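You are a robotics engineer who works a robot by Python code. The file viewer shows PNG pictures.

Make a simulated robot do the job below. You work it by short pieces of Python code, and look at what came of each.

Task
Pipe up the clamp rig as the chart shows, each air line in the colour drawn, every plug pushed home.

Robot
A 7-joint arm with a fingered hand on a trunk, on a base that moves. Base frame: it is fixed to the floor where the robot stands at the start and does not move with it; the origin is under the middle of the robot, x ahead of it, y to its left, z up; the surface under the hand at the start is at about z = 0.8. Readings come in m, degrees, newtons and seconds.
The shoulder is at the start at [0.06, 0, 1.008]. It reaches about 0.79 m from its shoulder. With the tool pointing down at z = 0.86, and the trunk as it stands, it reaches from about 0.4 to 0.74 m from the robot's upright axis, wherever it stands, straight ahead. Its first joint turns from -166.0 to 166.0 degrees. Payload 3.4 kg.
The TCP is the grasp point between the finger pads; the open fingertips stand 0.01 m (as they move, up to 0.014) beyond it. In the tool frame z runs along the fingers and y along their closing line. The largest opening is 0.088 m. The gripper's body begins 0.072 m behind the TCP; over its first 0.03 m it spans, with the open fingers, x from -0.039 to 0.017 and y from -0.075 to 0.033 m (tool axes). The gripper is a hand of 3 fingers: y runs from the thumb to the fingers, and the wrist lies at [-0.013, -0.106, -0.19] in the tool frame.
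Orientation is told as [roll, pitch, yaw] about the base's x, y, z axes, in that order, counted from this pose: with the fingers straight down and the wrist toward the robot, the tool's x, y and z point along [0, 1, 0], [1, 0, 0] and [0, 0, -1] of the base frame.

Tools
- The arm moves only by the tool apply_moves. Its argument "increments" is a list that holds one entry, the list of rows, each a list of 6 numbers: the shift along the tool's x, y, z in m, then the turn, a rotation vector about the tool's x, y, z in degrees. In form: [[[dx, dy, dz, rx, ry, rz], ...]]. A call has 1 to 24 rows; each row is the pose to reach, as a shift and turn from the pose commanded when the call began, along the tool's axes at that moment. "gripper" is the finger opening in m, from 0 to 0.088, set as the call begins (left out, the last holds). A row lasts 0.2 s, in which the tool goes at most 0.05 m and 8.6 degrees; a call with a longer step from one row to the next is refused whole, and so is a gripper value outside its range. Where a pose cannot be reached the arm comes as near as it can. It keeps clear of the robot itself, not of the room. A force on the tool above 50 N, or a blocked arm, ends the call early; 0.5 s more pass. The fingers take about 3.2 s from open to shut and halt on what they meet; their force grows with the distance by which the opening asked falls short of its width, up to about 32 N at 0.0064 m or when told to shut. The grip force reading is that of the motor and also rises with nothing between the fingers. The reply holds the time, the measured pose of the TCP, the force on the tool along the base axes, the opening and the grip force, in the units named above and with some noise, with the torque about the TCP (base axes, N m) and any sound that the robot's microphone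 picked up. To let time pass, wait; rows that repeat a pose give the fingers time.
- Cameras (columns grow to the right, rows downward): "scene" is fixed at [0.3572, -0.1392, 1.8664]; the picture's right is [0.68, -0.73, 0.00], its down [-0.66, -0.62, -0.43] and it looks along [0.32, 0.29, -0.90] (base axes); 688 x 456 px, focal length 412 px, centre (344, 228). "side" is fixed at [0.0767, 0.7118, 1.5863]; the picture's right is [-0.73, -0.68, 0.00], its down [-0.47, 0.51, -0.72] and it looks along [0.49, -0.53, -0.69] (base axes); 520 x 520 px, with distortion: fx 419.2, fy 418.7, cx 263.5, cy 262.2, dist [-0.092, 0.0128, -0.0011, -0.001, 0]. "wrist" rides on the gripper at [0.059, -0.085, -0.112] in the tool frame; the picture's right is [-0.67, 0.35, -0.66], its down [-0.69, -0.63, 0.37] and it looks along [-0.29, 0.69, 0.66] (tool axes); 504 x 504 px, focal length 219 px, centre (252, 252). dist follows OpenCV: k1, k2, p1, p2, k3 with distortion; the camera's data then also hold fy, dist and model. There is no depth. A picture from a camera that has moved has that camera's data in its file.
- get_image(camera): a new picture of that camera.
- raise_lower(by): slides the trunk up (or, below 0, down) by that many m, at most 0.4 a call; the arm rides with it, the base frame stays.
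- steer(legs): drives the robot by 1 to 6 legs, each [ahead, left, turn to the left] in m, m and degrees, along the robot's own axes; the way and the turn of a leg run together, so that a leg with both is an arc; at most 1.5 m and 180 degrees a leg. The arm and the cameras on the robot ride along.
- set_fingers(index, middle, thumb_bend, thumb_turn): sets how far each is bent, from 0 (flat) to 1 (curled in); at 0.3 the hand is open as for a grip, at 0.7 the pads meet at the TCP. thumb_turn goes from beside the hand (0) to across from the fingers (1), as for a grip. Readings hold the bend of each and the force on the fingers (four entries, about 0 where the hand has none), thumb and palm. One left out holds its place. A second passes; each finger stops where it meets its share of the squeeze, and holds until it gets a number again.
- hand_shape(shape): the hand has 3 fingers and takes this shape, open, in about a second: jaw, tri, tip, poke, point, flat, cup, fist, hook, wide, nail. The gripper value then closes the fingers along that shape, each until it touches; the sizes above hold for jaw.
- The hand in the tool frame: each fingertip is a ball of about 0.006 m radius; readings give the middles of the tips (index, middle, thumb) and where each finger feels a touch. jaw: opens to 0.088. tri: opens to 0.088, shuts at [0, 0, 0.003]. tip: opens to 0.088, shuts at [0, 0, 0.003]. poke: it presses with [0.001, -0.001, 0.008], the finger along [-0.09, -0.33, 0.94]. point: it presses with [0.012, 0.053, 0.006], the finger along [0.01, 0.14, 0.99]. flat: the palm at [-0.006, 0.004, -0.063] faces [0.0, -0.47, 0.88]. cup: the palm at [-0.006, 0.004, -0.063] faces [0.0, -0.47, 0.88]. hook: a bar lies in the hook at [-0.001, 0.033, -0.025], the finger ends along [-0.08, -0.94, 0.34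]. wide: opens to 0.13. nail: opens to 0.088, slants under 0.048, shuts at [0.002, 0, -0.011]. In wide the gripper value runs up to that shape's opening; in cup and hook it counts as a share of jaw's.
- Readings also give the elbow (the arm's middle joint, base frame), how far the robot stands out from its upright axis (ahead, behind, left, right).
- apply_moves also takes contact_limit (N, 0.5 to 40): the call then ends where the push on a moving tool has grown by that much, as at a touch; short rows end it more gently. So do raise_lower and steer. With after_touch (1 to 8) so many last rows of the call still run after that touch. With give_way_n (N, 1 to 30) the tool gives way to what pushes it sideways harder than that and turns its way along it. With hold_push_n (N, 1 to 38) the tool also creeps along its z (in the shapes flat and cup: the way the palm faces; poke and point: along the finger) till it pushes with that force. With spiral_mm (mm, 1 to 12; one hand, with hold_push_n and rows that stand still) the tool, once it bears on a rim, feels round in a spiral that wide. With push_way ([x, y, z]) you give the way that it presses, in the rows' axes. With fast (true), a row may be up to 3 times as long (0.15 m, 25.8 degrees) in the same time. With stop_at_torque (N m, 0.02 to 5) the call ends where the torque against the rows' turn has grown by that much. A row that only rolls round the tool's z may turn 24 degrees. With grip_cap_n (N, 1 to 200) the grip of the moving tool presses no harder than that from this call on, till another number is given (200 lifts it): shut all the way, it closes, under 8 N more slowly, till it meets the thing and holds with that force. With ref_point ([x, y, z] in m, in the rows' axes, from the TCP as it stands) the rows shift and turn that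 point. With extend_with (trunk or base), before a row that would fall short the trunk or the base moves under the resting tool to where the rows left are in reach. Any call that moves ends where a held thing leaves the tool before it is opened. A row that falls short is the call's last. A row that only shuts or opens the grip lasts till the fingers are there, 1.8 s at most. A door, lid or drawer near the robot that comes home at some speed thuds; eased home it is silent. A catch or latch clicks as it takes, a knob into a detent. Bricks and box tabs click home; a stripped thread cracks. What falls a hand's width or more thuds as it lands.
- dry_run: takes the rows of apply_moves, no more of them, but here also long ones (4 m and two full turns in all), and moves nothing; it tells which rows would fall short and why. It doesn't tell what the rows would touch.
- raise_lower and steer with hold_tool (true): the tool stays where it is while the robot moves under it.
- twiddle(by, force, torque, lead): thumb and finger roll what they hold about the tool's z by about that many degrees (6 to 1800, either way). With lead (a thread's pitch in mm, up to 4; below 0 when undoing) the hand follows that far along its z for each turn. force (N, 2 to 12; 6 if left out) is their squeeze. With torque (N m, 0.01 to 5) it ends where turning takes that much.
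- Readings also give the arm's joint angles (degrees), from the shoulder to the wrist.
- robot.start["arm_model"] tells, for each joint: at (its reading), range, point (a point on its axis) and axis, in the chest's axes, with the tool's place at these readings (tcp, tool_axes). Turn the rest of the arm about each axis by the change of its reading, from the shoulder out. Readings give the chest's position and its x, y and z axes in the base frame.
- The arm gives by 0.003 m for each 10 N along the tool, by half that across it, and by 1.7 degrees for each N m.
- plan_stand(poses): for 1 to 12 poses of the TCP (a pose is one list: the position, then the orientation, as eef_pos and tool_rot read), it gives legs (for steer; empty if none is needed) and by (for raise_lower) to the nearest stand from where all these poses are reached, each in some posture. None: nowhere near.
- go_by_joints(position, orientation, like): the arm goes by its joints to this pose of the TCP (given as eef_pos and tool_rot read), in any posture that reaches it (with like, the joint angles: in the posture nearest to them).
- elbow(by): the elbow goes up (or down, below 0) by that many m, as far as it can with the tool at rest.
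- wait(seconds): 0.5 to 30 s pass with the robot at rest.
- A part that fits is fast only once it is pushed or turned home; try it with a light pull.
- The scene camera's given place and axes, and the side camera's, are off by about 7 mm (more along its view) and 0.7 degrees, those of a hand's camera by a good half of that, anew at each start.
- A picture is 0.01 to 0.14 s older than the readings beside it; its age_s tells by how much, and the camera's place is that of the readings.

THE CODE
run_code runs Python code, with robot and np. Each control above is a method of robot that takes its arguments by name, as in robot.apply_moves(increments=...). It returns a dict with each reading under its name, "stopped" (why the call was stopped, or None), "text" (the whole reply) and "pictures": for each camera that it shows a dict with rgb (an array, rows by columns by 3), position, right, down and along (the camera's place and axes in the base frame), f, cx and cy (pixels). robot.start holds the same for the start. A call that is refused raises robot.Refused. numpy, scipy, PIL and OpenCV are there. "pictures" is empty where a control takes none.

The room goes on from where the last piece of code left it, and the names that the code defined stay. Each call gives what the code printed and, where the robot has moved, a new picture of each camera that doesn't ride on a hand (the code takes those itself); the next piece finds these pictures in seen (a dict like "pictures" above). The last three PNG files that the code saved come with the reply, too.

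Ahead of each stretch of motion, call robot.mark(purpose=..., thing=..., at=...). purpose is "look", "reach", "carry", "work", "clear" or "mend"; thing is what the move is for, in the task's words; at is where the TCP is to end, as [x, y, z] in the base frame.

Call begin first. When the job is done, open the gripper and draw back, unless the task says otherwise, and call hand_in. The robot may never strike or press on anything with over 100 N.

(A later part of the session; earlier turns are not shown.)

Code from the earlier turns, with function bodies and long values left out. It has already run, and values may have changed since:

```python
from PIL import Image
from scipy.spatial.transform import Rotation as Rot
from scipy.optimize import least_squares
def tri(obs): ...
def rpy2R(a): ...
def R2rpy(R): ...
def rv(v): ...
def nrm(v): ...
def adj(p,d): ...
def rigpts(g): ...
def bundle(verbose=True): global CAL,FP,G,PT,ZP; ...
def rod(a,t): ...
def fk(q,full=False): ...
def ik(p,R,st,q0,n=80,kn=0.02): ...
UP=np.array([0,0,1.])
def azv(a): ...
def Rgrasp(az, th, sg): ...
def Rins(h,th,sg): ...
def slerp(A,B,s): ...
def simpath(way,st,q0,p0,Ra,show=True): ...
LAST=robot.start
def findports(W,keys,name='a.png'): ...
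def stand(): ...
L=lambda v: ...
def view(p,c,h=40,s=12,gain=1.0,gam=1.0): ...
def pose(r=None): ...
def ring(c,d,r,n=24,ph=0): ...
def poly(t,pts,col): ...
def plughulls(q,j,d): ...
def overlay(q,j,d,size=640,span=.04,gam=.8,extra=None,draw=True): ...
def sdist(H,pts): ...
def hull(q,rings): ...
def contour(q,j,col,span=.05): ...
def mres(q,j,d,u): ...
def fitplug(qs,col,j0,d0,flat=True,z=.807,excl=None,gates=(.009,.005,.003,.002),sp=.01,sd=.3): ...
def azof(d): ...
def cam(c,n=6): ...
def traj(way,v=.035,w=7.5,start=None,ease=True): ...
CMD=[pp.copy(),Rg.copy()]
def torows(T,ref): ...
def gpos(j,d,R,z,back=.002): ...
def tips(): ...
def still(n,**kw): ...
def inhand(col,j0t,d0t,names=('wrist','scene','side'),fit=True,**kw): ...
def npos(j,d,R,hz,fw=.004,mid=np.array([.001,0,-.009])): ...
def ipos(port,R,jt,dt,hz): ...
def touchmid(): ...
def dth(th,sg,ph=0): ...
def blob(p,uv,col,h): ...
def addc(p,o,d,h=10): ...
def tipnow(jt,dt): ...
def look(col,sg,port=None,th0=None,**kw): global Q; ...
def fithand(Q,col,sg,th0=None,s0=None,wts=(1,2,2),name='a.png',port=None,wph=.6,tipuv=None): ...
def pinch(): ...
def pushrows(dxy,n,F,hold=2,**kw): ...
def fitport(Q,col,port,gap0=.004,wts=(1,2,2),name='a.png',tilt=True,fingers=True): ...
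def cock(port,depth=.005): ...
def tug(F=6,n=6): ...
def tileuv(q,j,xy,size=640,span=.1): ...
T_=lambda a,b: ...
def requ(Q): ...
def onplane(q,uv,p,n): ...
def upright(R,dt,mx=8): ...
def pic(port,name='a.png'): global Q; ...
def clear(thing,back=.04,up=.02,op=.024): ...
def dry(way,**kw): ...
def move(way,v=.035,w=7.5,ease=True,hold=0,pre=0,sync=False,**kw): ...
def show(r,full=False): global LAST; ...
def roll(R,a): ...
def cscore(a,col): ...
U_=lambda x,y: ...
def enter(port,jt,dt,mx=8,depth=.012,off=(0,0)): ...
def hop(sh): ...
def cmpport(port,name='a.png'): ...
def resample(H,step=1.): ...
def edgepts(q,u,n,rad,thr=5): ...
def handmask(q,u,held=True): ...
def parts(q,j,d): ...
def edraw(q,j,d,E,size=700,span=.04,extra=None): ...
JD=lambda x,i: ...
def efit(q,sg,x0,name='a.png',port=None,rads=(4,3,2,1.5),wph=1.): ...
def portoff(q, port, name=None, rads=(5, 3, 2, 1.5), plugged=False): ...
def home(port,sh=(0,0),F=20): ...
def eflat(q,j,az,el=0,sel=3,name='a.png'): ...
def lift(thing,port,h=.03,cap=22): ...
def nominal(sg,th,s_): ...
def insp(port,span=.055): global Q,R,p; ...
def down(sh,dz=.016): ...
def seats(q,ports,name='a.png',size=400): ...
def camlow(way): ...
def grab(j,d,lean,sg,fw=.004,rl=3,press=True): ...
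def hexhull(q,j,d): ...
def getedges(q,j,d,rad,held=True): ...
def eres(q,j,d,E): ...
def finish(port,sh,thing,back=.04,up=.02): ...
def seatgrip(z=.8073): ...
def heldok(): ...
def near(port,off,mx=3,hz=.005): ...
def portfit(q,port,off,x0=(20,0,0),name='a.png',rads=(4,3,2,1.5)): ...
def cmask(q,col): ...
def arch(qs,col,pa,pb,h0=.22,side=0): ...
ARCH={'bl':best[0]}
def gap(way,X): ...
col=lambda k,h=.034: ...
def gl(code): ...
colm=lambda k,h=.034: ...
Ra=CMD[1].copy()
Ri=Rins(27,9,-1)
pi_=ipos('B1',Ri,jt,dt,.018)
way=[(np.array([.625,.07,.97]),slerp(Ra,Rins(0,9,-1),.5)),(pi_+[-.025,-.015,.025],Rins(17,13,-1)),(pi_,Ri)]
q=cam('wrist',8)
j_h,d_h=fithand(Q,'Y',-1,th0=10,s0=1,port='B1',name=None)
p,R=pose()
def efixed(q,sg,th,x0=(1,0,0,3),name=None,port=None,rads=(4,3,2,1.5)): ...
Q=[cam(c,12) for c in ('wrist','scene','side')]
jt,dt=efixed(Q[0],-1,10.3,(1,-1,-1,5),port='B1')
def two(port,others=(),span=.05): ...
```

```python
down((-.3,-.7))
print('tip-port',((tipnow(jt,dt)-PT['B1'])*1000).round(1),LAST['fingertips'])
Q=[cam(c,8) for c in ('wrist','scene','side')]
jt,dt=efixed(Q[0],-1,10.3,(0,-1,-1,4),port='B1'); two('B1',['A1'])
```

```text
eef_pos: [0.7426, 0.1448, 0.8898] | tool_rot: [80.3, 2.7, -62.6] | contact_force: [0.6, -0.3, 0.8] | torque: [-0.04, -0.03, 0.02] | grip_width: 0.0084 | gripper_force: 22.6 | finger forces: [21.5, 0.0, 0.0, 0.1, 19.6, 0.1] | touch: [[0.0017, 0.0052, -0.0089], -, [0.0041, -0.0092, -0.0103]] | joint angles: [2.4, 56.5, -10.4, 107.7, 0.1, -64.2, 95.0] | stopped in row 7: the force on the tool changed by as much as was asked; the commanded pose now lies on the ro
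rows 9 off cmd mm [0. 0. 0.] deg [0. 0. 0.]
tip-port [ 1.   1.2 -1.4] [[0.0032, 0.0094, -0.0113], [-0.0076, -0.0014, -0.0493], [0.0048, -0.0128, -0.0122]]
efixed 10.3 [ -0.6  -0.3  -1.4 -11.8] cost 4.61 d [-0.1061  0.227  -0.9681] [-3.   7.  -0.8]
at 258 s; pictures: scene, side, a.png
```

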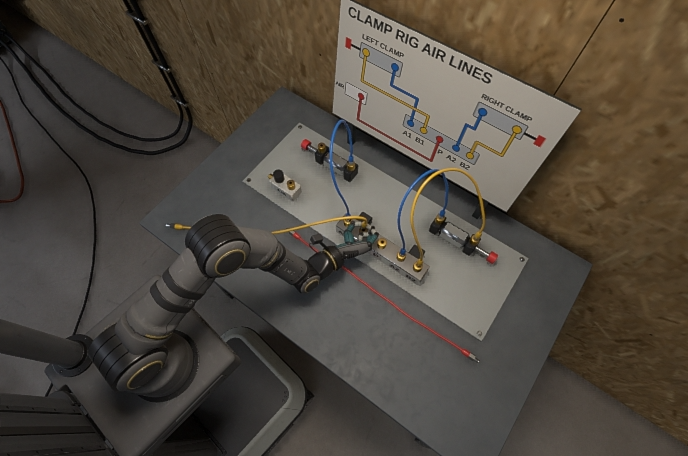

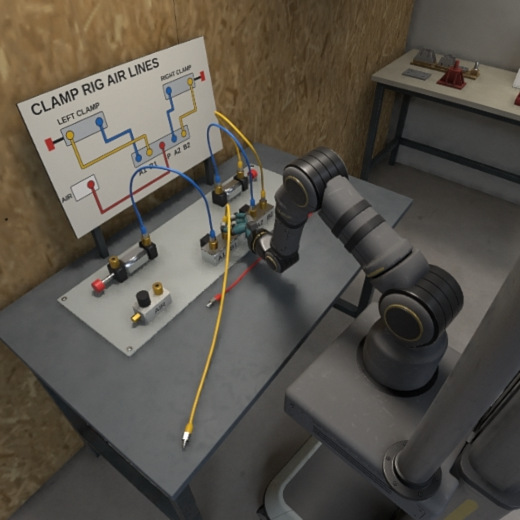

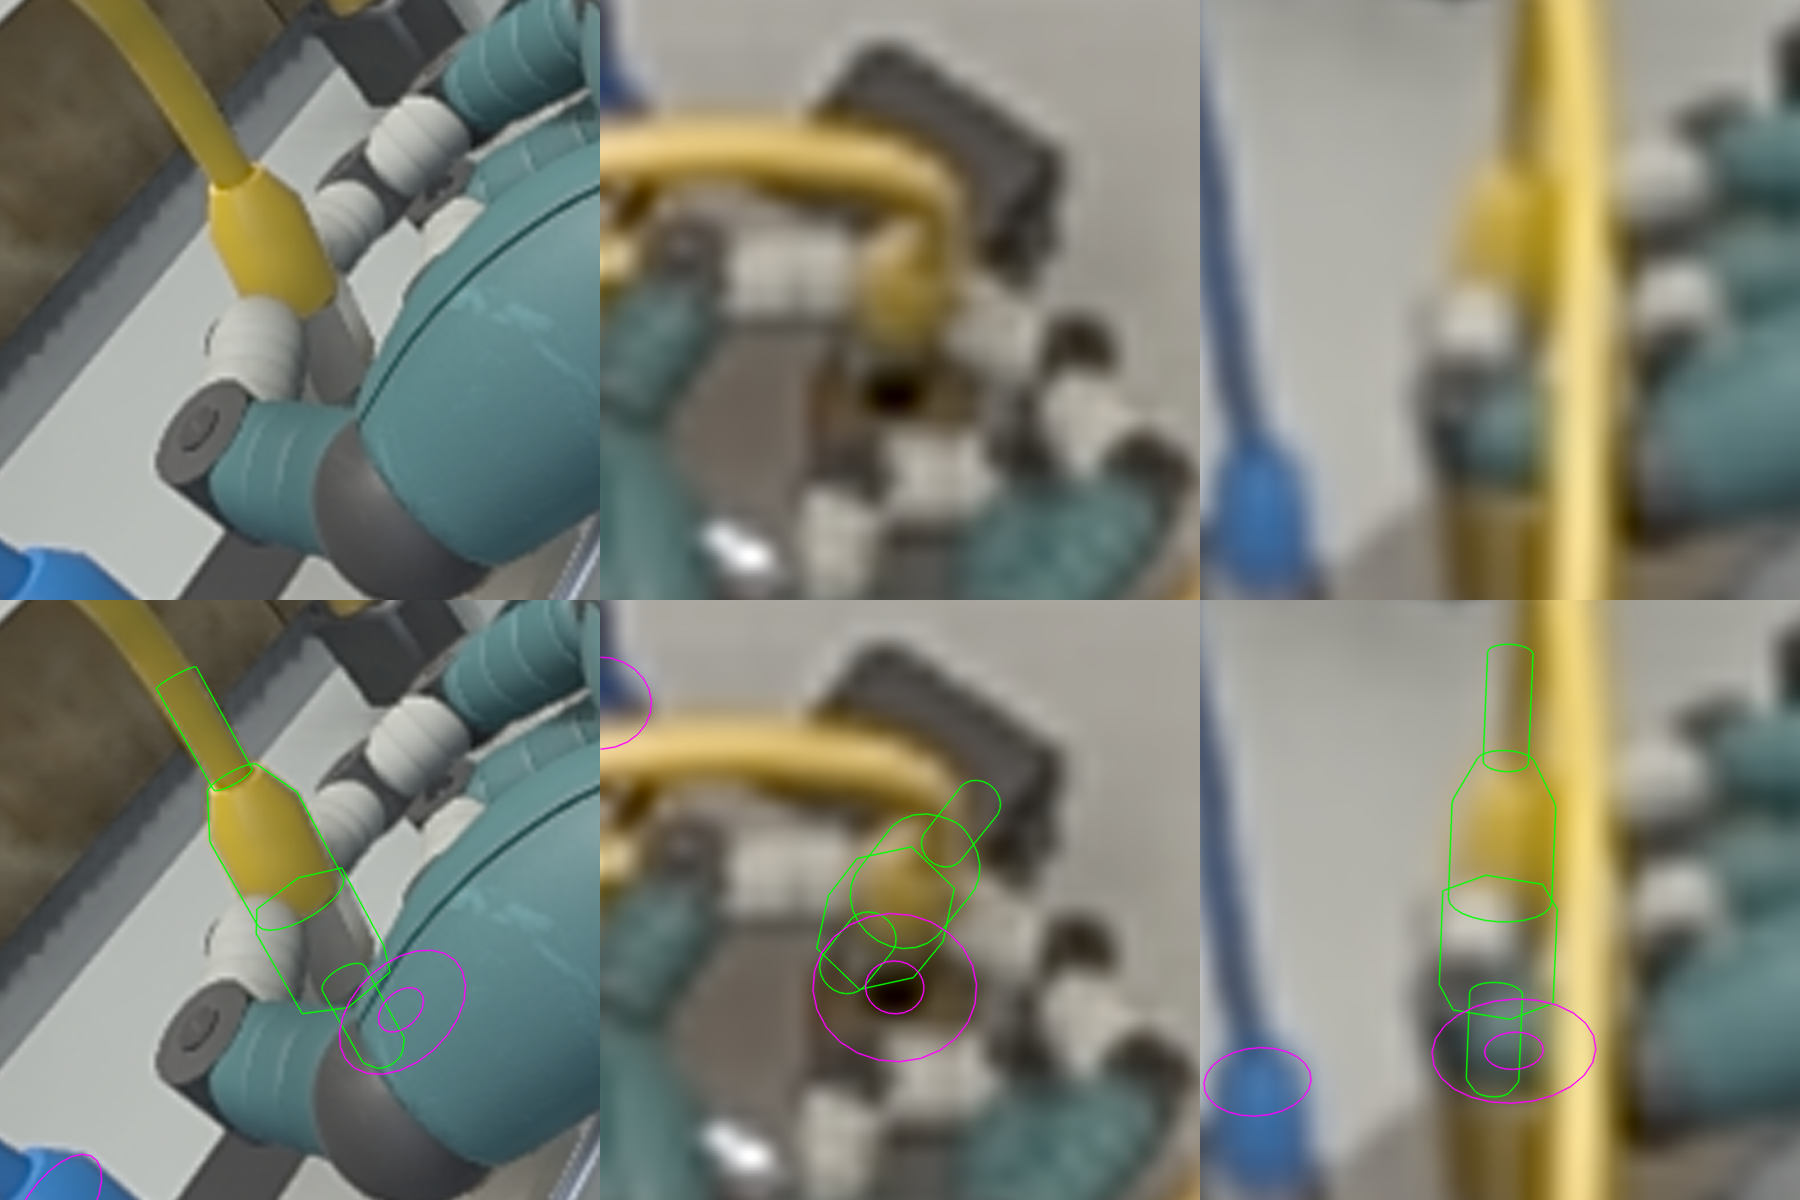

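```python
p,R=pose(); CMD[:]=pose(); robot.mark(purpose='mend',thing='yellow plug into port B1',at=L(p+UP*.005))
Rn=upright(R,dt,6); pc=pinch(); t=pc+[-.0008,-.0012,.0055]-Rn@(R.T@(pc-p))
move([(t,Rn)],v=.003,w=3); print(LAST['fingertips'])
Q=[cam(c,14) for c in ('wrist','scene','side')]
for th in (5,10,15,20,25): jt,dt=efixed(Q[0],-1,th,(0,-.5,-1,-11+(th-10)*.8),port='B1')
portoff(Q[0],'A1',plugged=True)
jt,dt=efixed(Q[0],-1,17,(0,-.5,-1,-5),port='B1'); two('B1',['A1'])
```

```text
eef_pos: [0.7425, 0.1439, 0.8947] | tool_rot: [79.8, -3.1, -62.7] | contact_force: [-0.6, 0.8, -0.6] | torque: [-0.03, -0.01, 0.03] | grip_width: 0.0078 | gripper_force: 12.5 | finger forces: [13.8, 0.0, 0.0, 0.1, 12.5, 0.0] | touch: [[0.0019, 0.0065, -0.0084], -, [0.0028, -0.0092, -0.012]] | joint angles: [1.2, 57.5, -11.6, 107.5, 1.9, -67.8, 90.6]
rows 5 off cmd mm [ 0.4  0.9 -0.7] deg [ 0.1  0.3 -0.1]
[[0.0038, 0.0099, -0.0102], [-0.0076, -0.0014, -0.0493], [0.0032, -0.0119, -0.0125]]
efixed 5 [-0.5 -0.8 -0.9 -9.6] cost 3.35 d [-0.1312  0.0594 -0.9896] [-4.1  1.5  2.9]
efixed 10 [-0.2 -0.6 -1.1 -4.8] cost 4.78 d [-0.017   0.0253 -0.9995] [-0.5  0.5  3. ]
efixed 15 [ 0.2 -0.4 -1.4 -0.2] cost 4.02 d [ 0.0973 -0.0061 -0.9952] [ 3.1 -0.5  3.6]
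efixed 20 [ 0.8 -0.4 -1.4  4.5] cost 4.65 d [ 0.2109 -0.0387 -0.9767] [ 6.1 -1.3  4.9]
efixed 25 [ 1.8 -0.6 -1.2  9.2] cost 6.45 d [ 0.3208 -0.0718 -0.9444] [ 8.5 -2.1  6.8]
A1 seen shifted by mm [0.4 0.9 0.6] lateral 0.8 along [-0.12  0.99  0.  ] up 0.8 120 med 0.13
efixed 17 [ 0.4 -0.4 -1.3  1.6] cost 4.03 d [ 0.1424 -0.0179 -0.9896] [ 4.2 -0.7  4. ]
at 259 s; pictures: scene, side, a.png
```

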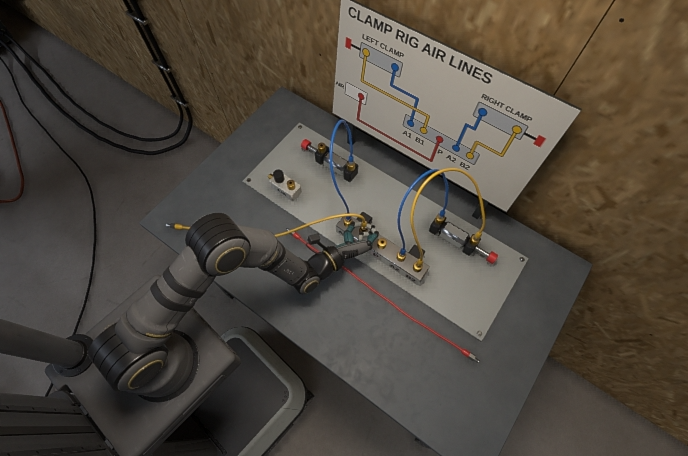

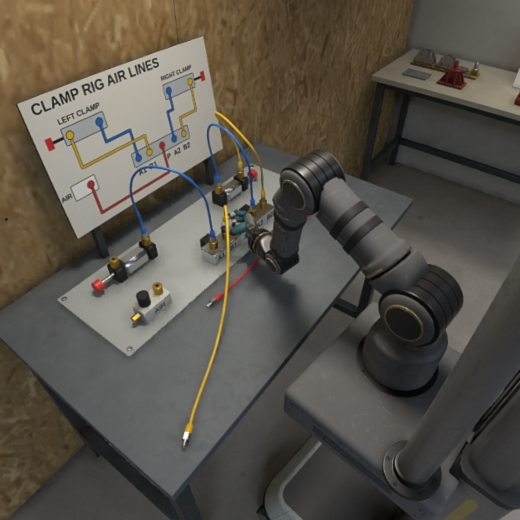

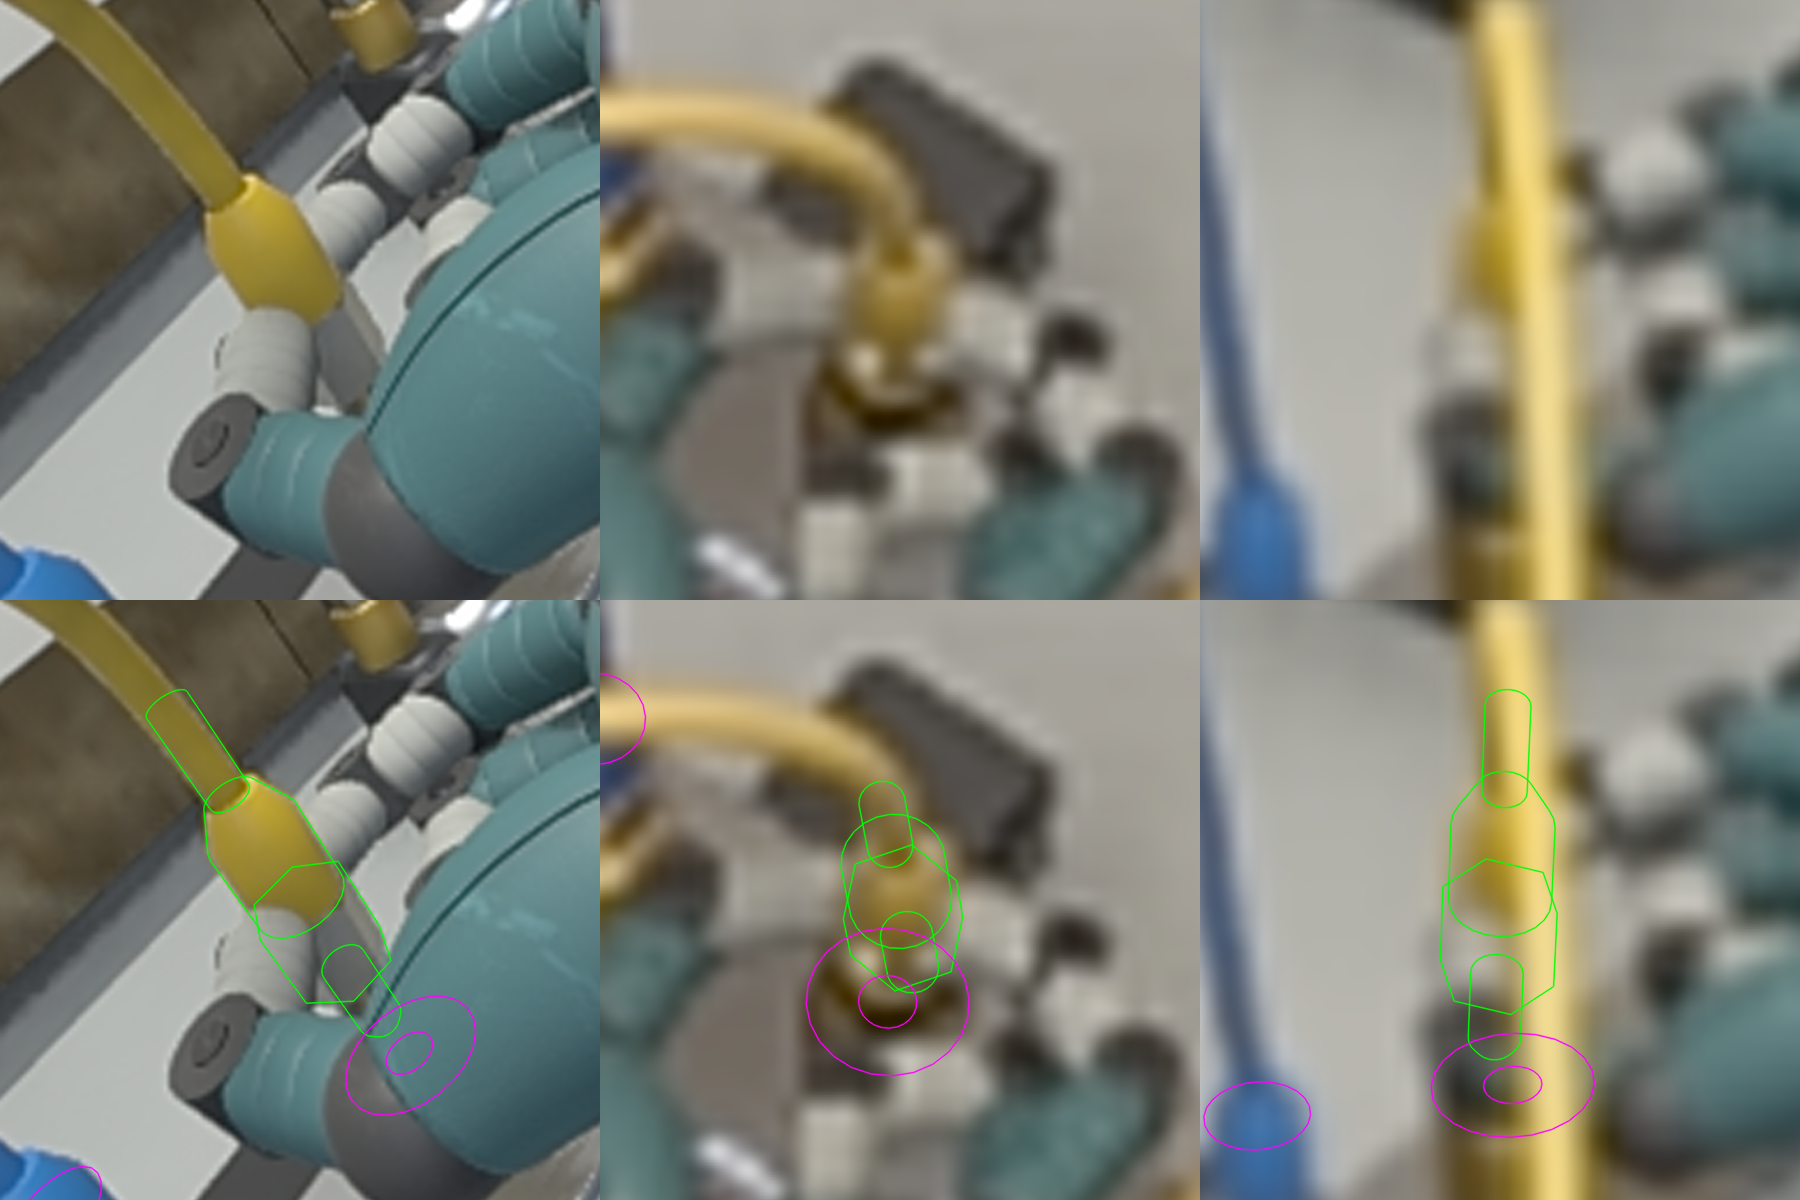

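```python
p,R=pose(); rows=[]
Q[1]=cam('scene',30)
for th in (8,11,14):
    a,b=efixed(Q[0],-1,th,(0,-.5,-1,-5+(th-10)*.9),port='B1'); j_,d_=p+R@a,R@b
    rows.append(np.vstack([overlay(Q[1],PT['B1']+UP*.02,-UP,500,span=.02,gam=.7,draw=False,extra=[ring(j_+d_*.014,d_,.0074),ring(j_-d_*.02,d_,.0035),ring(PT['B1'],UP,.0112)]),overlay(Q[0],j_,d_,500,span=.033,gam=.8,draw=False,extra=[ring(j_+d_*.014,d_,.0074),ring(j_,d_,.0069),ring(j_-d_*.0202,d_,.0039),ring(j_+d_*.02,d_,.0035)])]))
rows.append(np.vstack([overlay(Q[1],PT['B1']+UP*.02,-UP,500,span=.02,gam=.7,draw=False),overlay(Q[0],j_,d_,500,span=.033,gam=.8,draw=False)]))
Image.fromarray(np.hstack(rows)).save('a.png')
```

```text
efixed 8 [-0.3 -0.6 -1.  -6.7] cost 3.97 d [-0.0625  0.038  -0.9973] [-1.9  0.9  2.9]
efixed 11 [-0.1 -0.5 -1.2 -3.8] cost 3.88 d [ 0.0065  0.0178 -0.9998] [0.3 0.2 3.1]
efixed 14 [ 0.1 -0.3 -1.4 -1.1] cost 3.93 d [ 0.0745  0.0001 -0.9972] [ 2.5 -0.3  3.4]
at 259 s; pictures: a.png
```

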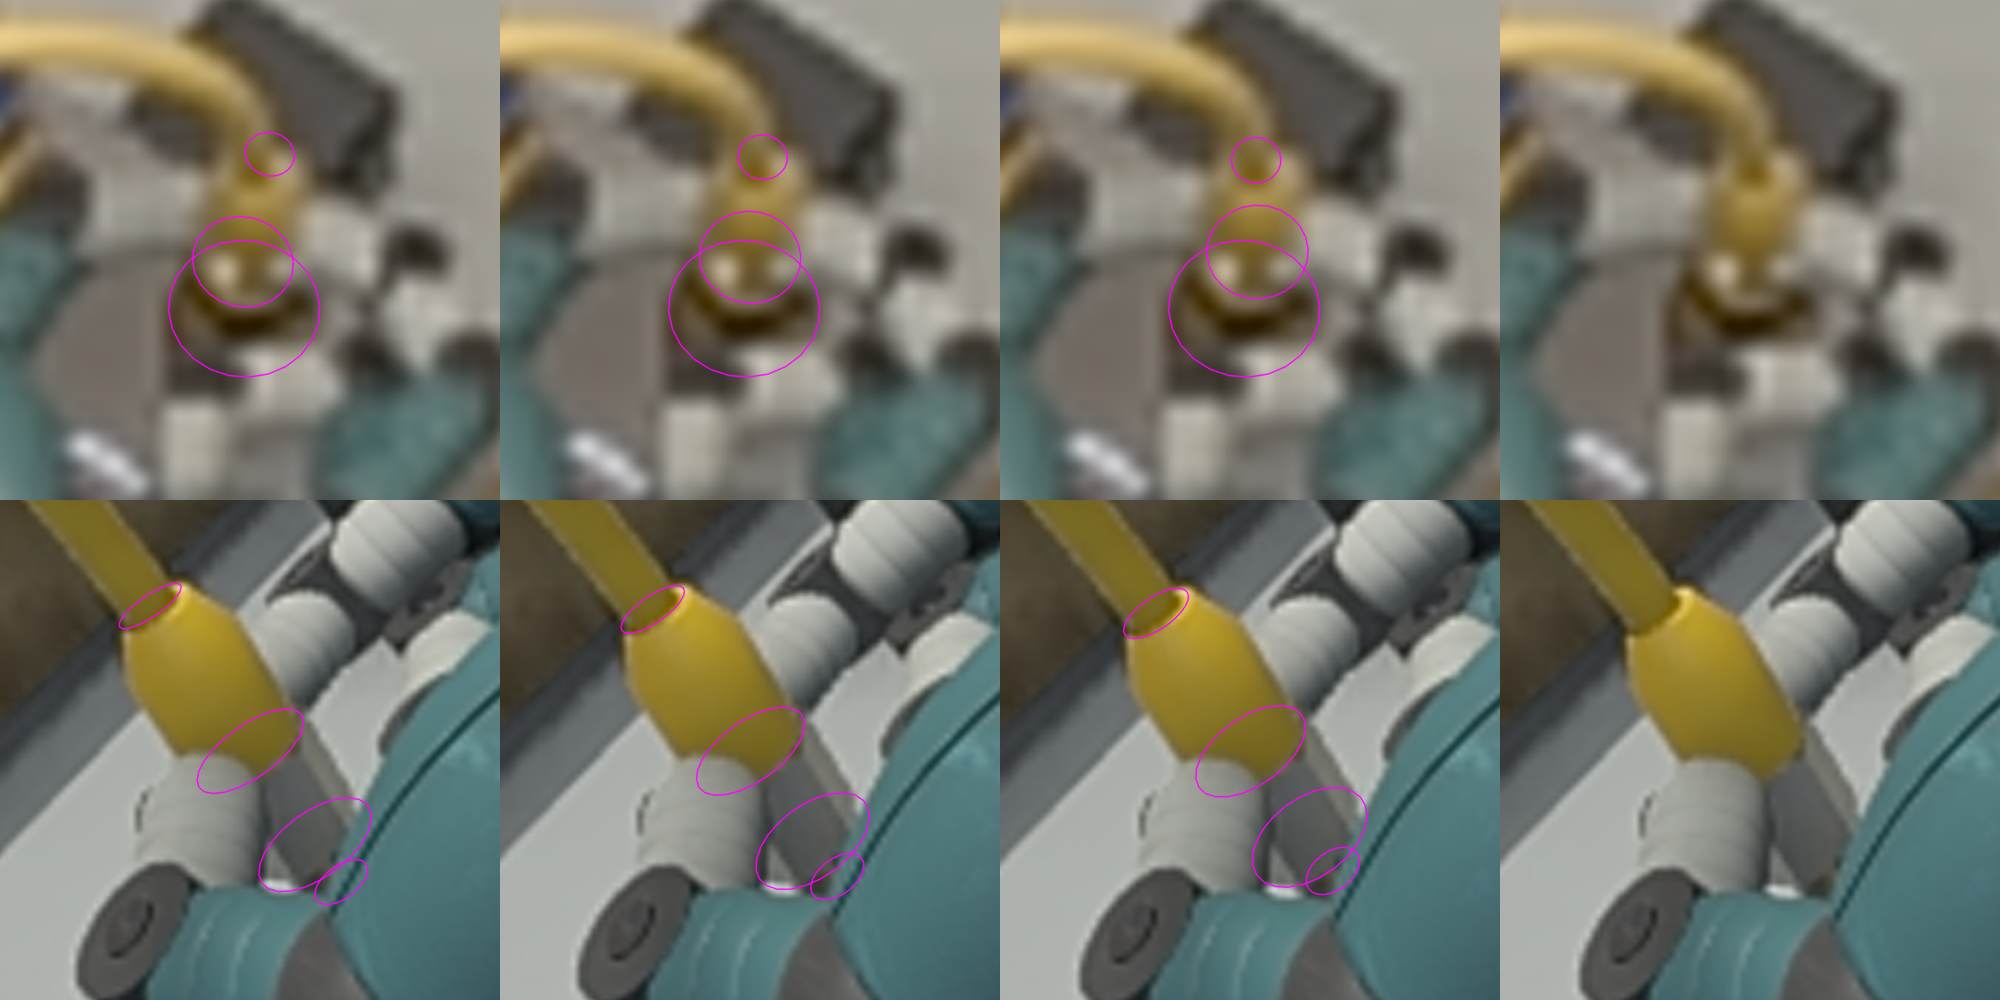

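```python
jt,dt=efixed(Q[0],-1,11,(0,-.5,-1,-4),port='B1')
robot.mark(purpose='work',thing='yellow plug into port B1',at=L(ipos('B1',pose()[1],jt,dt,-.014)))
c,Rc=CMD; sh=np.array([.2,-.8,0])*1e-3
move([(c+sh-UP*.0015,Rc),(c+sh-UP*.014,Rc)],v=.0014,ease=False,contact_limit=3.5)
print('tip-port',((tipnow(jt,dt)-PT['B1'])*1000).round(1),LAST['fingertips'])
Q=[cam(c,8) for c in ('wrist','scene','side')]
jt,dt=efixed(Q[0],-1,11,(0,-1,-1,-4),port='B1'); two('B1',['A1'])
```

```text
efixed 11 [-0.1 -0.6 -1.1 -3.9] cost 4.45 d [ 0.0063  0.0182 -0.9998] [0.2 0.3 3.1]
eef_pos: [0.7434, 0.1415, 0.8913] | tool_rot: [79.8, -3.1, -62.7] | contact_force: [1.0, 0.0, 3.4] | torque: [-0.03, -0.04, 0.0] | grip_width: 0.0083 | gripper_force: 19.4 | finger forces: [20.1, 0.0, 0.0, 0.0, 17.6, 0.1] | touch: [[0.0019, 0.0048, -0.0089], -, [0.0019, -0.0081, -0.0112]] | joint angles: [1.4, 58.3, -11.4, 106.8, 1.8, -68.0, 90.6] | stopped in row 7: the force on the tool changed by as much as was asked; the commanded pose now lies on the ro
rows 11 off cmd mm [0. 0. 0.] deg [0. 0. 0.]
tip-port [ 1.1 -2.1 -0.3] [[0.0038, 0.0099, -0.0102], [-0.0076, -0.0011, -0.0496], [0.0026, -0.012, -0.0122]]
efixed 11 [-1.4 -1.1 -1.2 -2.9] cost 4.68 d [ 0.0139  0.0035 -0.9999] [ 1.2 -2.  -2. ]
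at 262 s; pictures: scene, side, a.png
```

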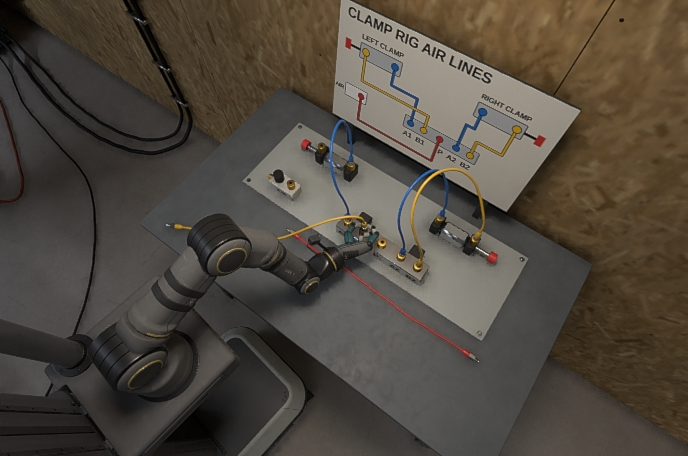

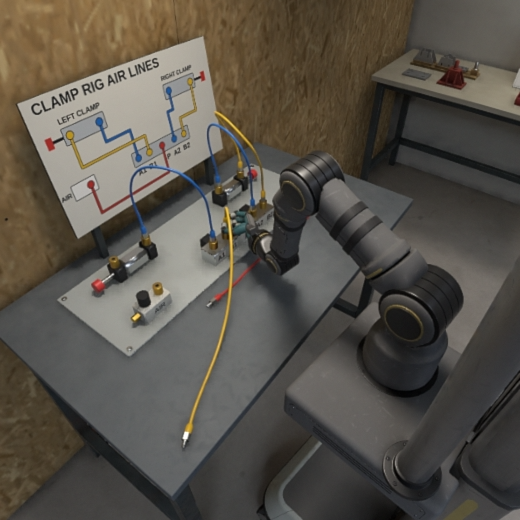

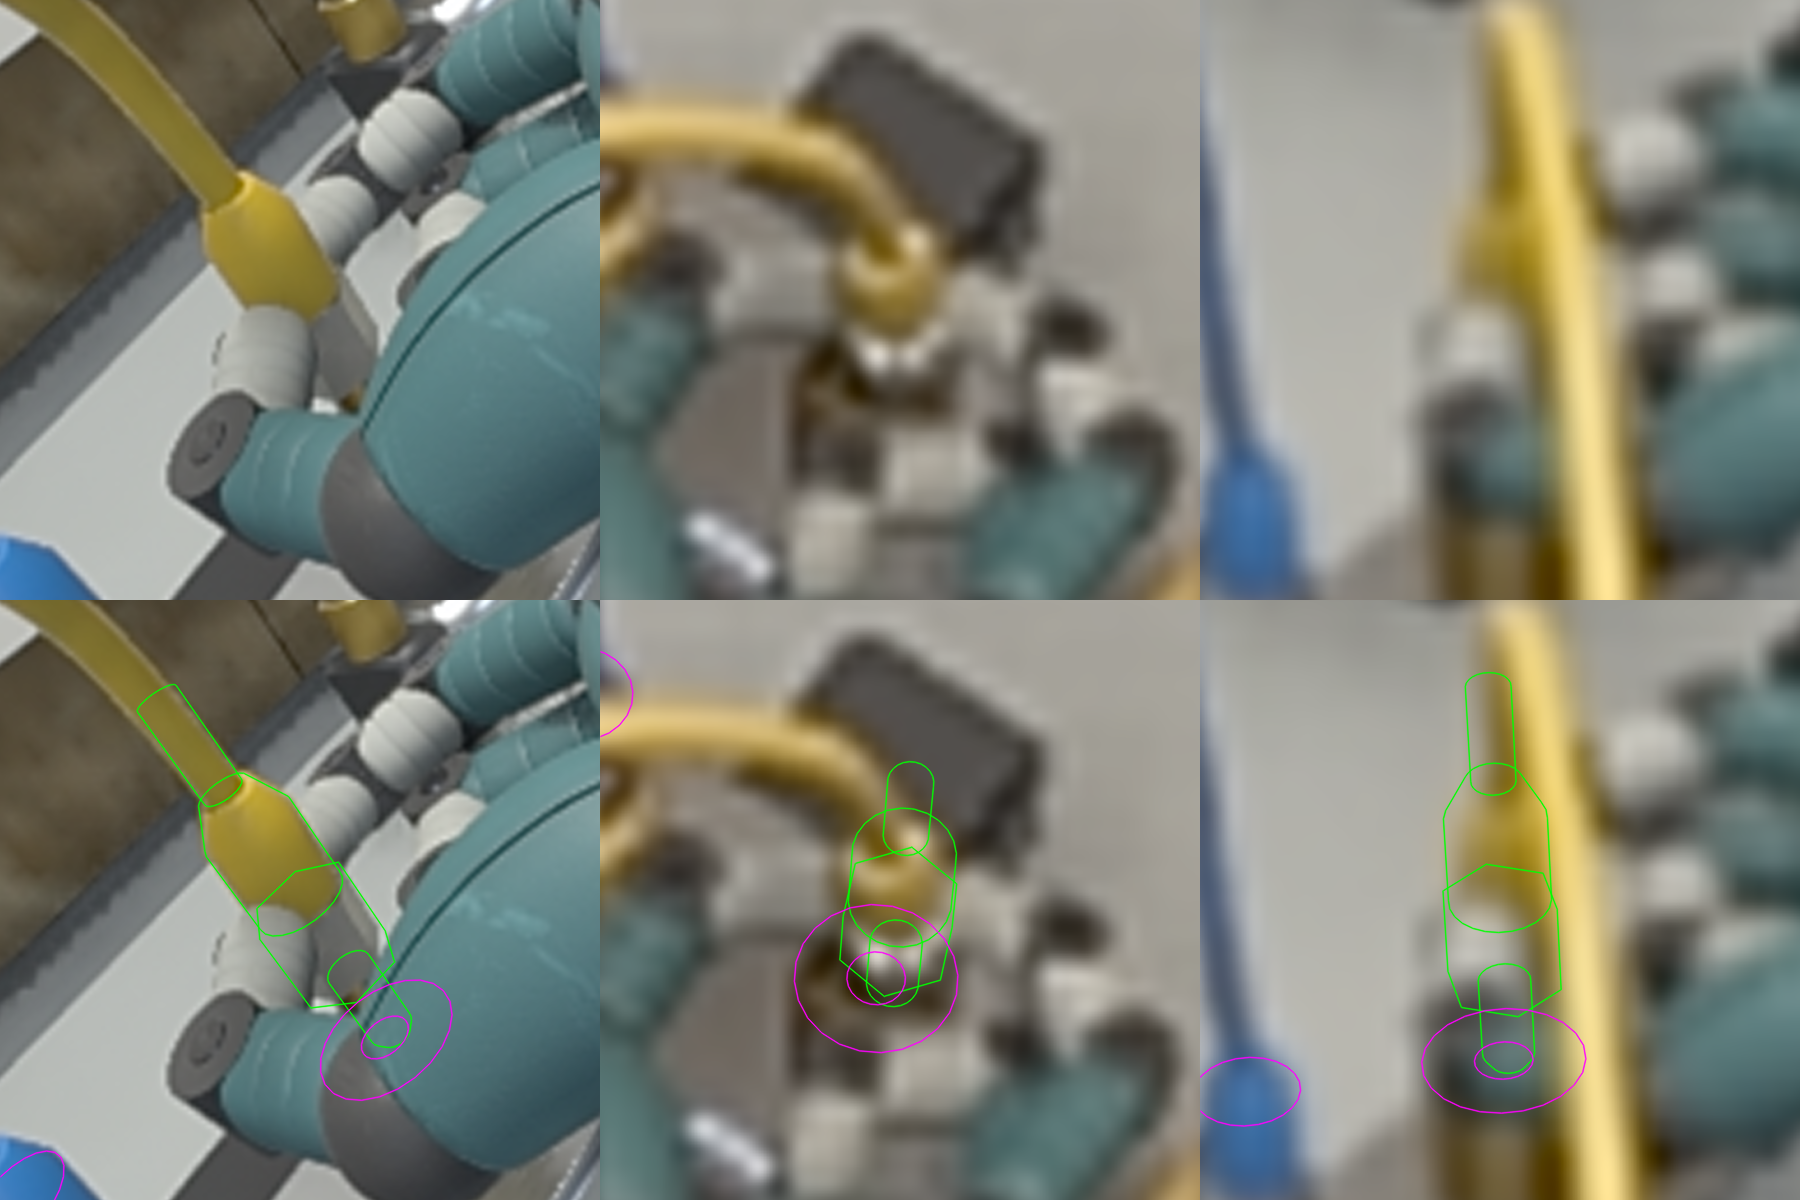

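```python
def slide(dxy,n,F,hold=3,rot=(0,0,0),**kw):
    p,R=pose(); v=R.T@np.r_[dxy[:2],0]*1e-3; m=R.T@(pinch()-p); rows=[]
    for i in range(n+hold):
        a=min(1,(i+1)/n); rv=np.array(rot,float)*a
        rows.append(L(np.r_[v*a+m-Rot.from_rotvec(rv,degrees=True).apply(m),rv]))
    r=show(robot.apply_moves(increments=[rows],hold_push_n=F,push_way=L(R.T@-UP),**kw)); CMD[:]=pose(); return r
jt,dt=efixed(Q[0],-1,14.5,(0,-1,-1,0),port='B1')
p,R=pose(); rv=np.degrees(Rot.from_matrix(R.T@upright(R,dt,3)).as_rotvec()); print(rv)
slide((-2.0,1.6),5,1.6,hold=3,rot=rv)
print('tip-port',((tipnow(jt,dt)-PT['B1'])*1000).round(1),LAST['fingertips'])
Q=[cam(c,10) for c in ('wrist','scene','side')]
jt,dt=efixed(Q[0],-1,14.5,(0,-1,-1,0),port='B1'); two('B1',['A1'])
```

```text
efixed 14.5 [-1.3 -0.7 -1.6  0.6] cost 4.66 d [ 0.0963 -0.023  -0.9951] [ 4.2 -2.9 -1.6]
[ 0.4678 -2.2692  1.9058]
eef_pos: [0.7416, 0.1422, 0.8889] | tool_rot: [77.4, -1.2, -62.6] | contact_force: [0.5, 0.0, 0.4] | mean force: [0.15, 0.42, 0.24] | torque: [-0.01, -0.01, -0.03] | grip_width: 0.0079 | gripper_force: 12.3 | finger forces: [13.0, 0.0, 0.0, 0.0, 11.6, 0.0] | touch: [[0.0013, 0.0051, -0.0088], -, [0.0033, -0.0092, -0.0118]] | joint angles: [1.3, 56.2, -11.4, 108.4, 1.2, -64.5, 90.7]
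tip-port [ 1.1 -2.  -3.6] [[0.0038, 0.0099, -0.0102], [-0.0075, -0.0005, -0.0496], [0.0015, -0.0132, -0.0116]]
Traceback (most recent call last):
  File "code125", line 11, in <module>
    Q=[cam(c,10) for c in ('wrist','scene','side')]
       ~~~^^^^^^
  File "code13", line 42, in cam
    def cam(c,n=6): p=snap(c,n); q=adj(p,CAL[c]); q['raw']=p; return q
                                   ~~~^^^^^^^^^^
  File "code5", line 8, in adj
    q=dict(p); R=camR(p); q['position']=p['position']+R@d[:3]; R=R@rv(d[3:6])
                                                                   ~~^^^^^^^^
TypeError: 'numpy.ndarray' object is not callable
at 264 s; pictures: scene, side
```

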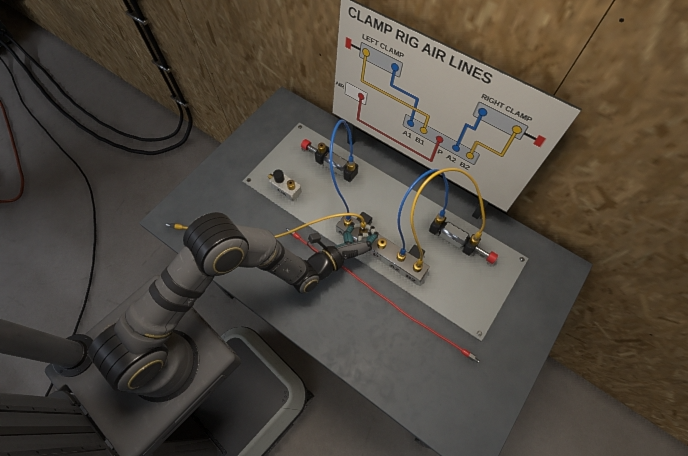

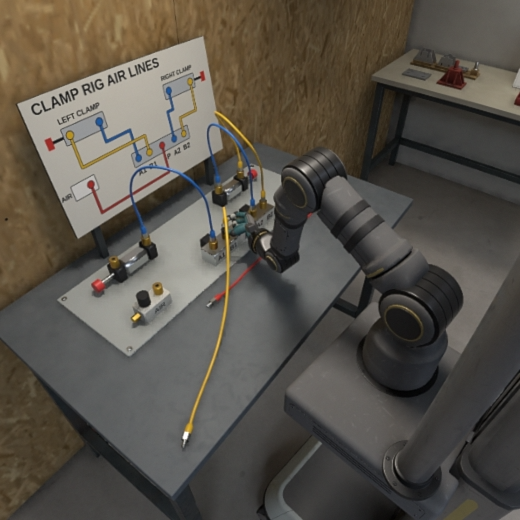

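```python
def rv(v): return Rot.from_rotvec(v).as_matrix()
Q=[cam(c,10) for c in ('wrist','scene','side')]
jt,dt=efixed(Q[0],-1,14.5,(0,-1,-1,0),port='B1'); two('B1',['A1'])
```

```text
efixed 14.5 [-0.3 -0.4 -3.3  2.7] cost 6.47 d [ 0.0608 -0.0454 -0.9971] [ 3.1 -1.7 -3.2]
at 264 s; pictures: a.png
```

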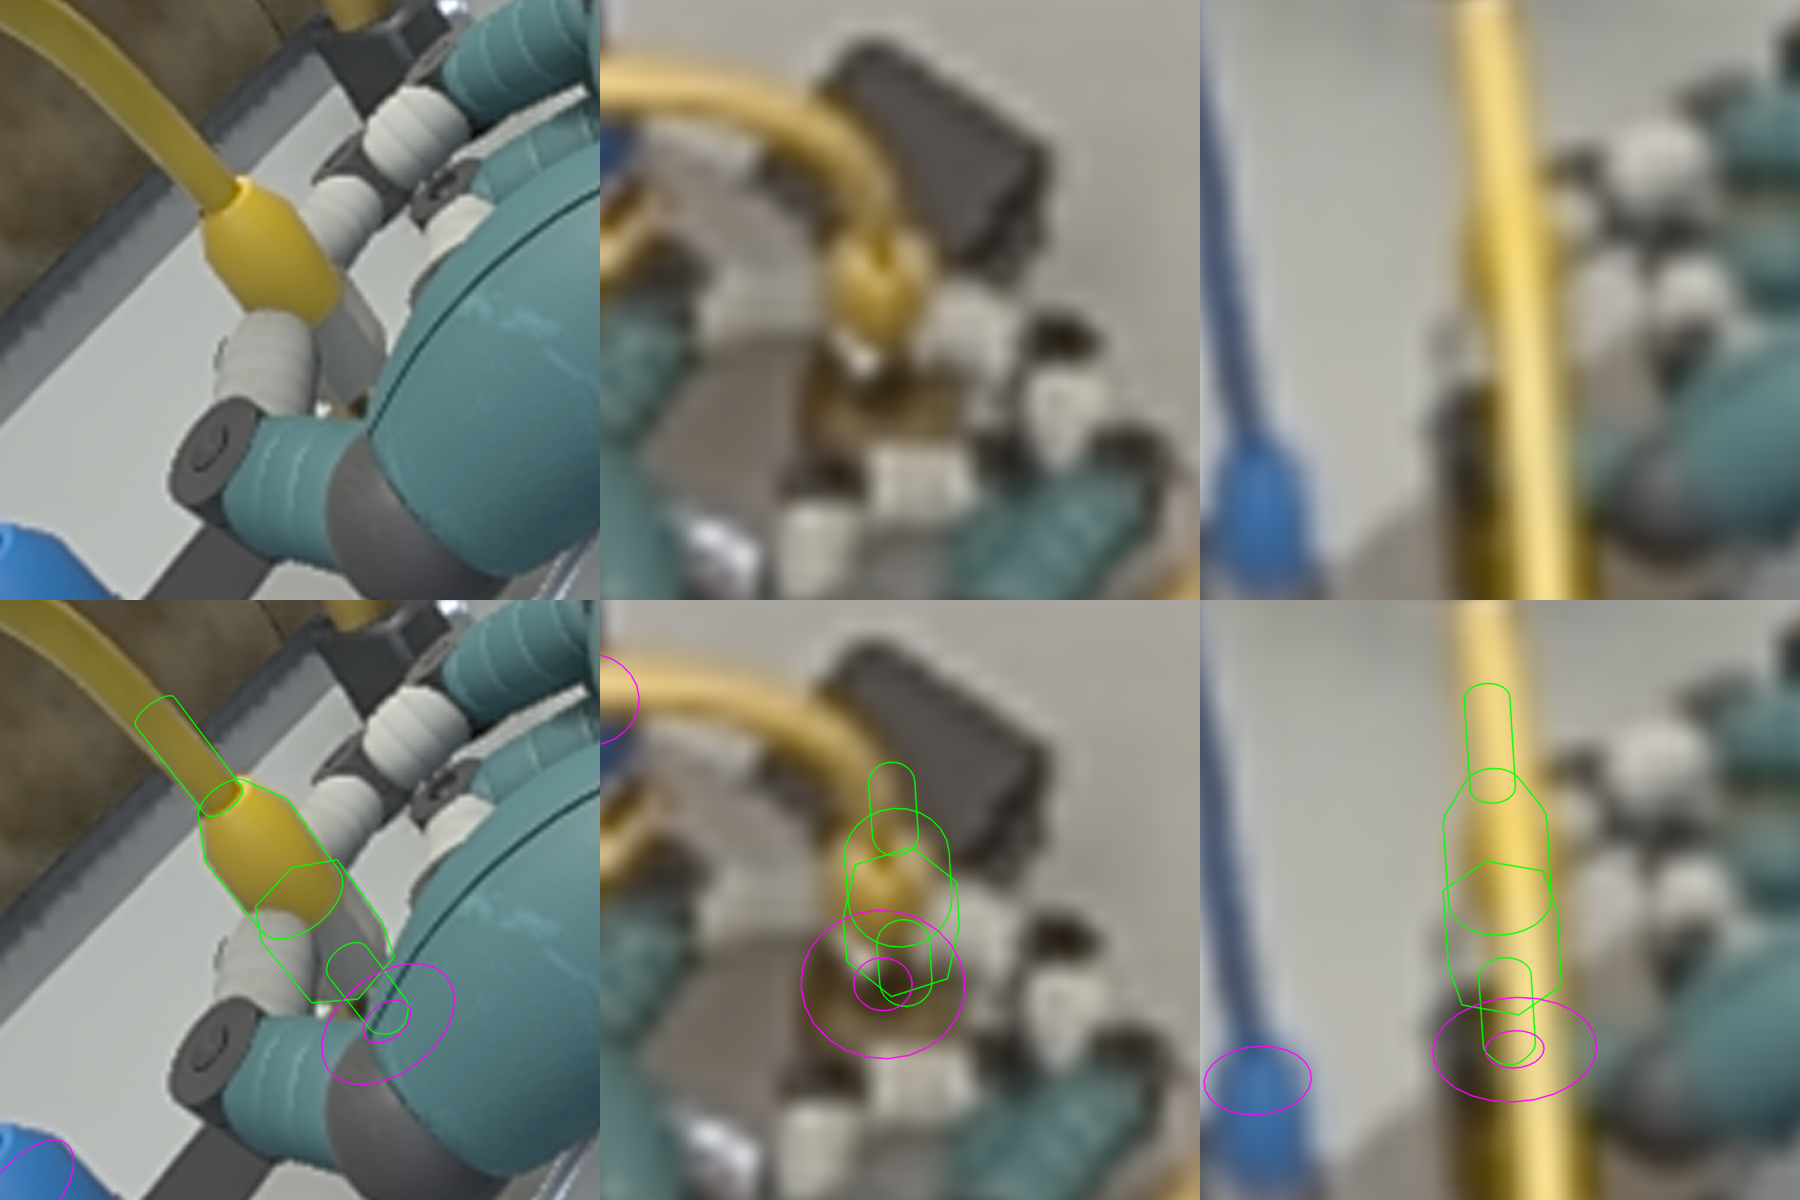

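```python
jt,dt=nominal(-1,12.5,-.5)
r=slide((0,.5),3,7,hold=3,gripper=0.0,grip_cap_n=200)
print('tip-port',((tipnow(jt,dt)-PT['B1'])*1000).round(1),'pinch',((pinch()-PT['B1'])*1000).round(1),LAST['fingertips']); cock('B1')
Q=[cam(c,10) for c in ('wrist','scene','side')]
jt,dt=efixed(Q[0],-1,12.5,(0,-1,-1,0),port='B1'); two('B1',['A1'])
```

```text
eef_pos: [0.7417, 0.1444, 0.8852] | tool_rot: [77.6, -1.4, -62.7] | contact_force: [2.8, -0.7, 5.2] | mean force: [1.39, -1.14, 4.26] | torque: [0.01, 0.06, -0.02] | grip_width: 0.0078 | gripper_force: 32.2 | finger forces: [29.2, 0.0, 0.0, 0.0, 27.6, 0.0] | touch: [[0.0018, 0.0047, -0.0095], -, [0.0025, -0.008, -0.0121]] | joint angles: [1.3, 57.2, -11.2, 107.7, 1.4, -65.0, 90.6]
tip-port [-1.  -0.7 -7.3] pinch [-1.5  0.1 21.3] [[0.0021, 0.0082, -0.0104], [-0.0072, -0.002, -0.0492], [0.0029, -0.012, -0.0114]]
socket moment [ 0.044  0.065 -0.034] move top toward [ 0.065 -0.044  0.   ]
efixed 12.5 [ 1.   0.5 -0.1 -3. ] cost 4.69 d [-0.0113  0.0257 -0.9996] [-1.5  0.4 -6. ]
at 266 s; pictures: scene, side, a.png
```

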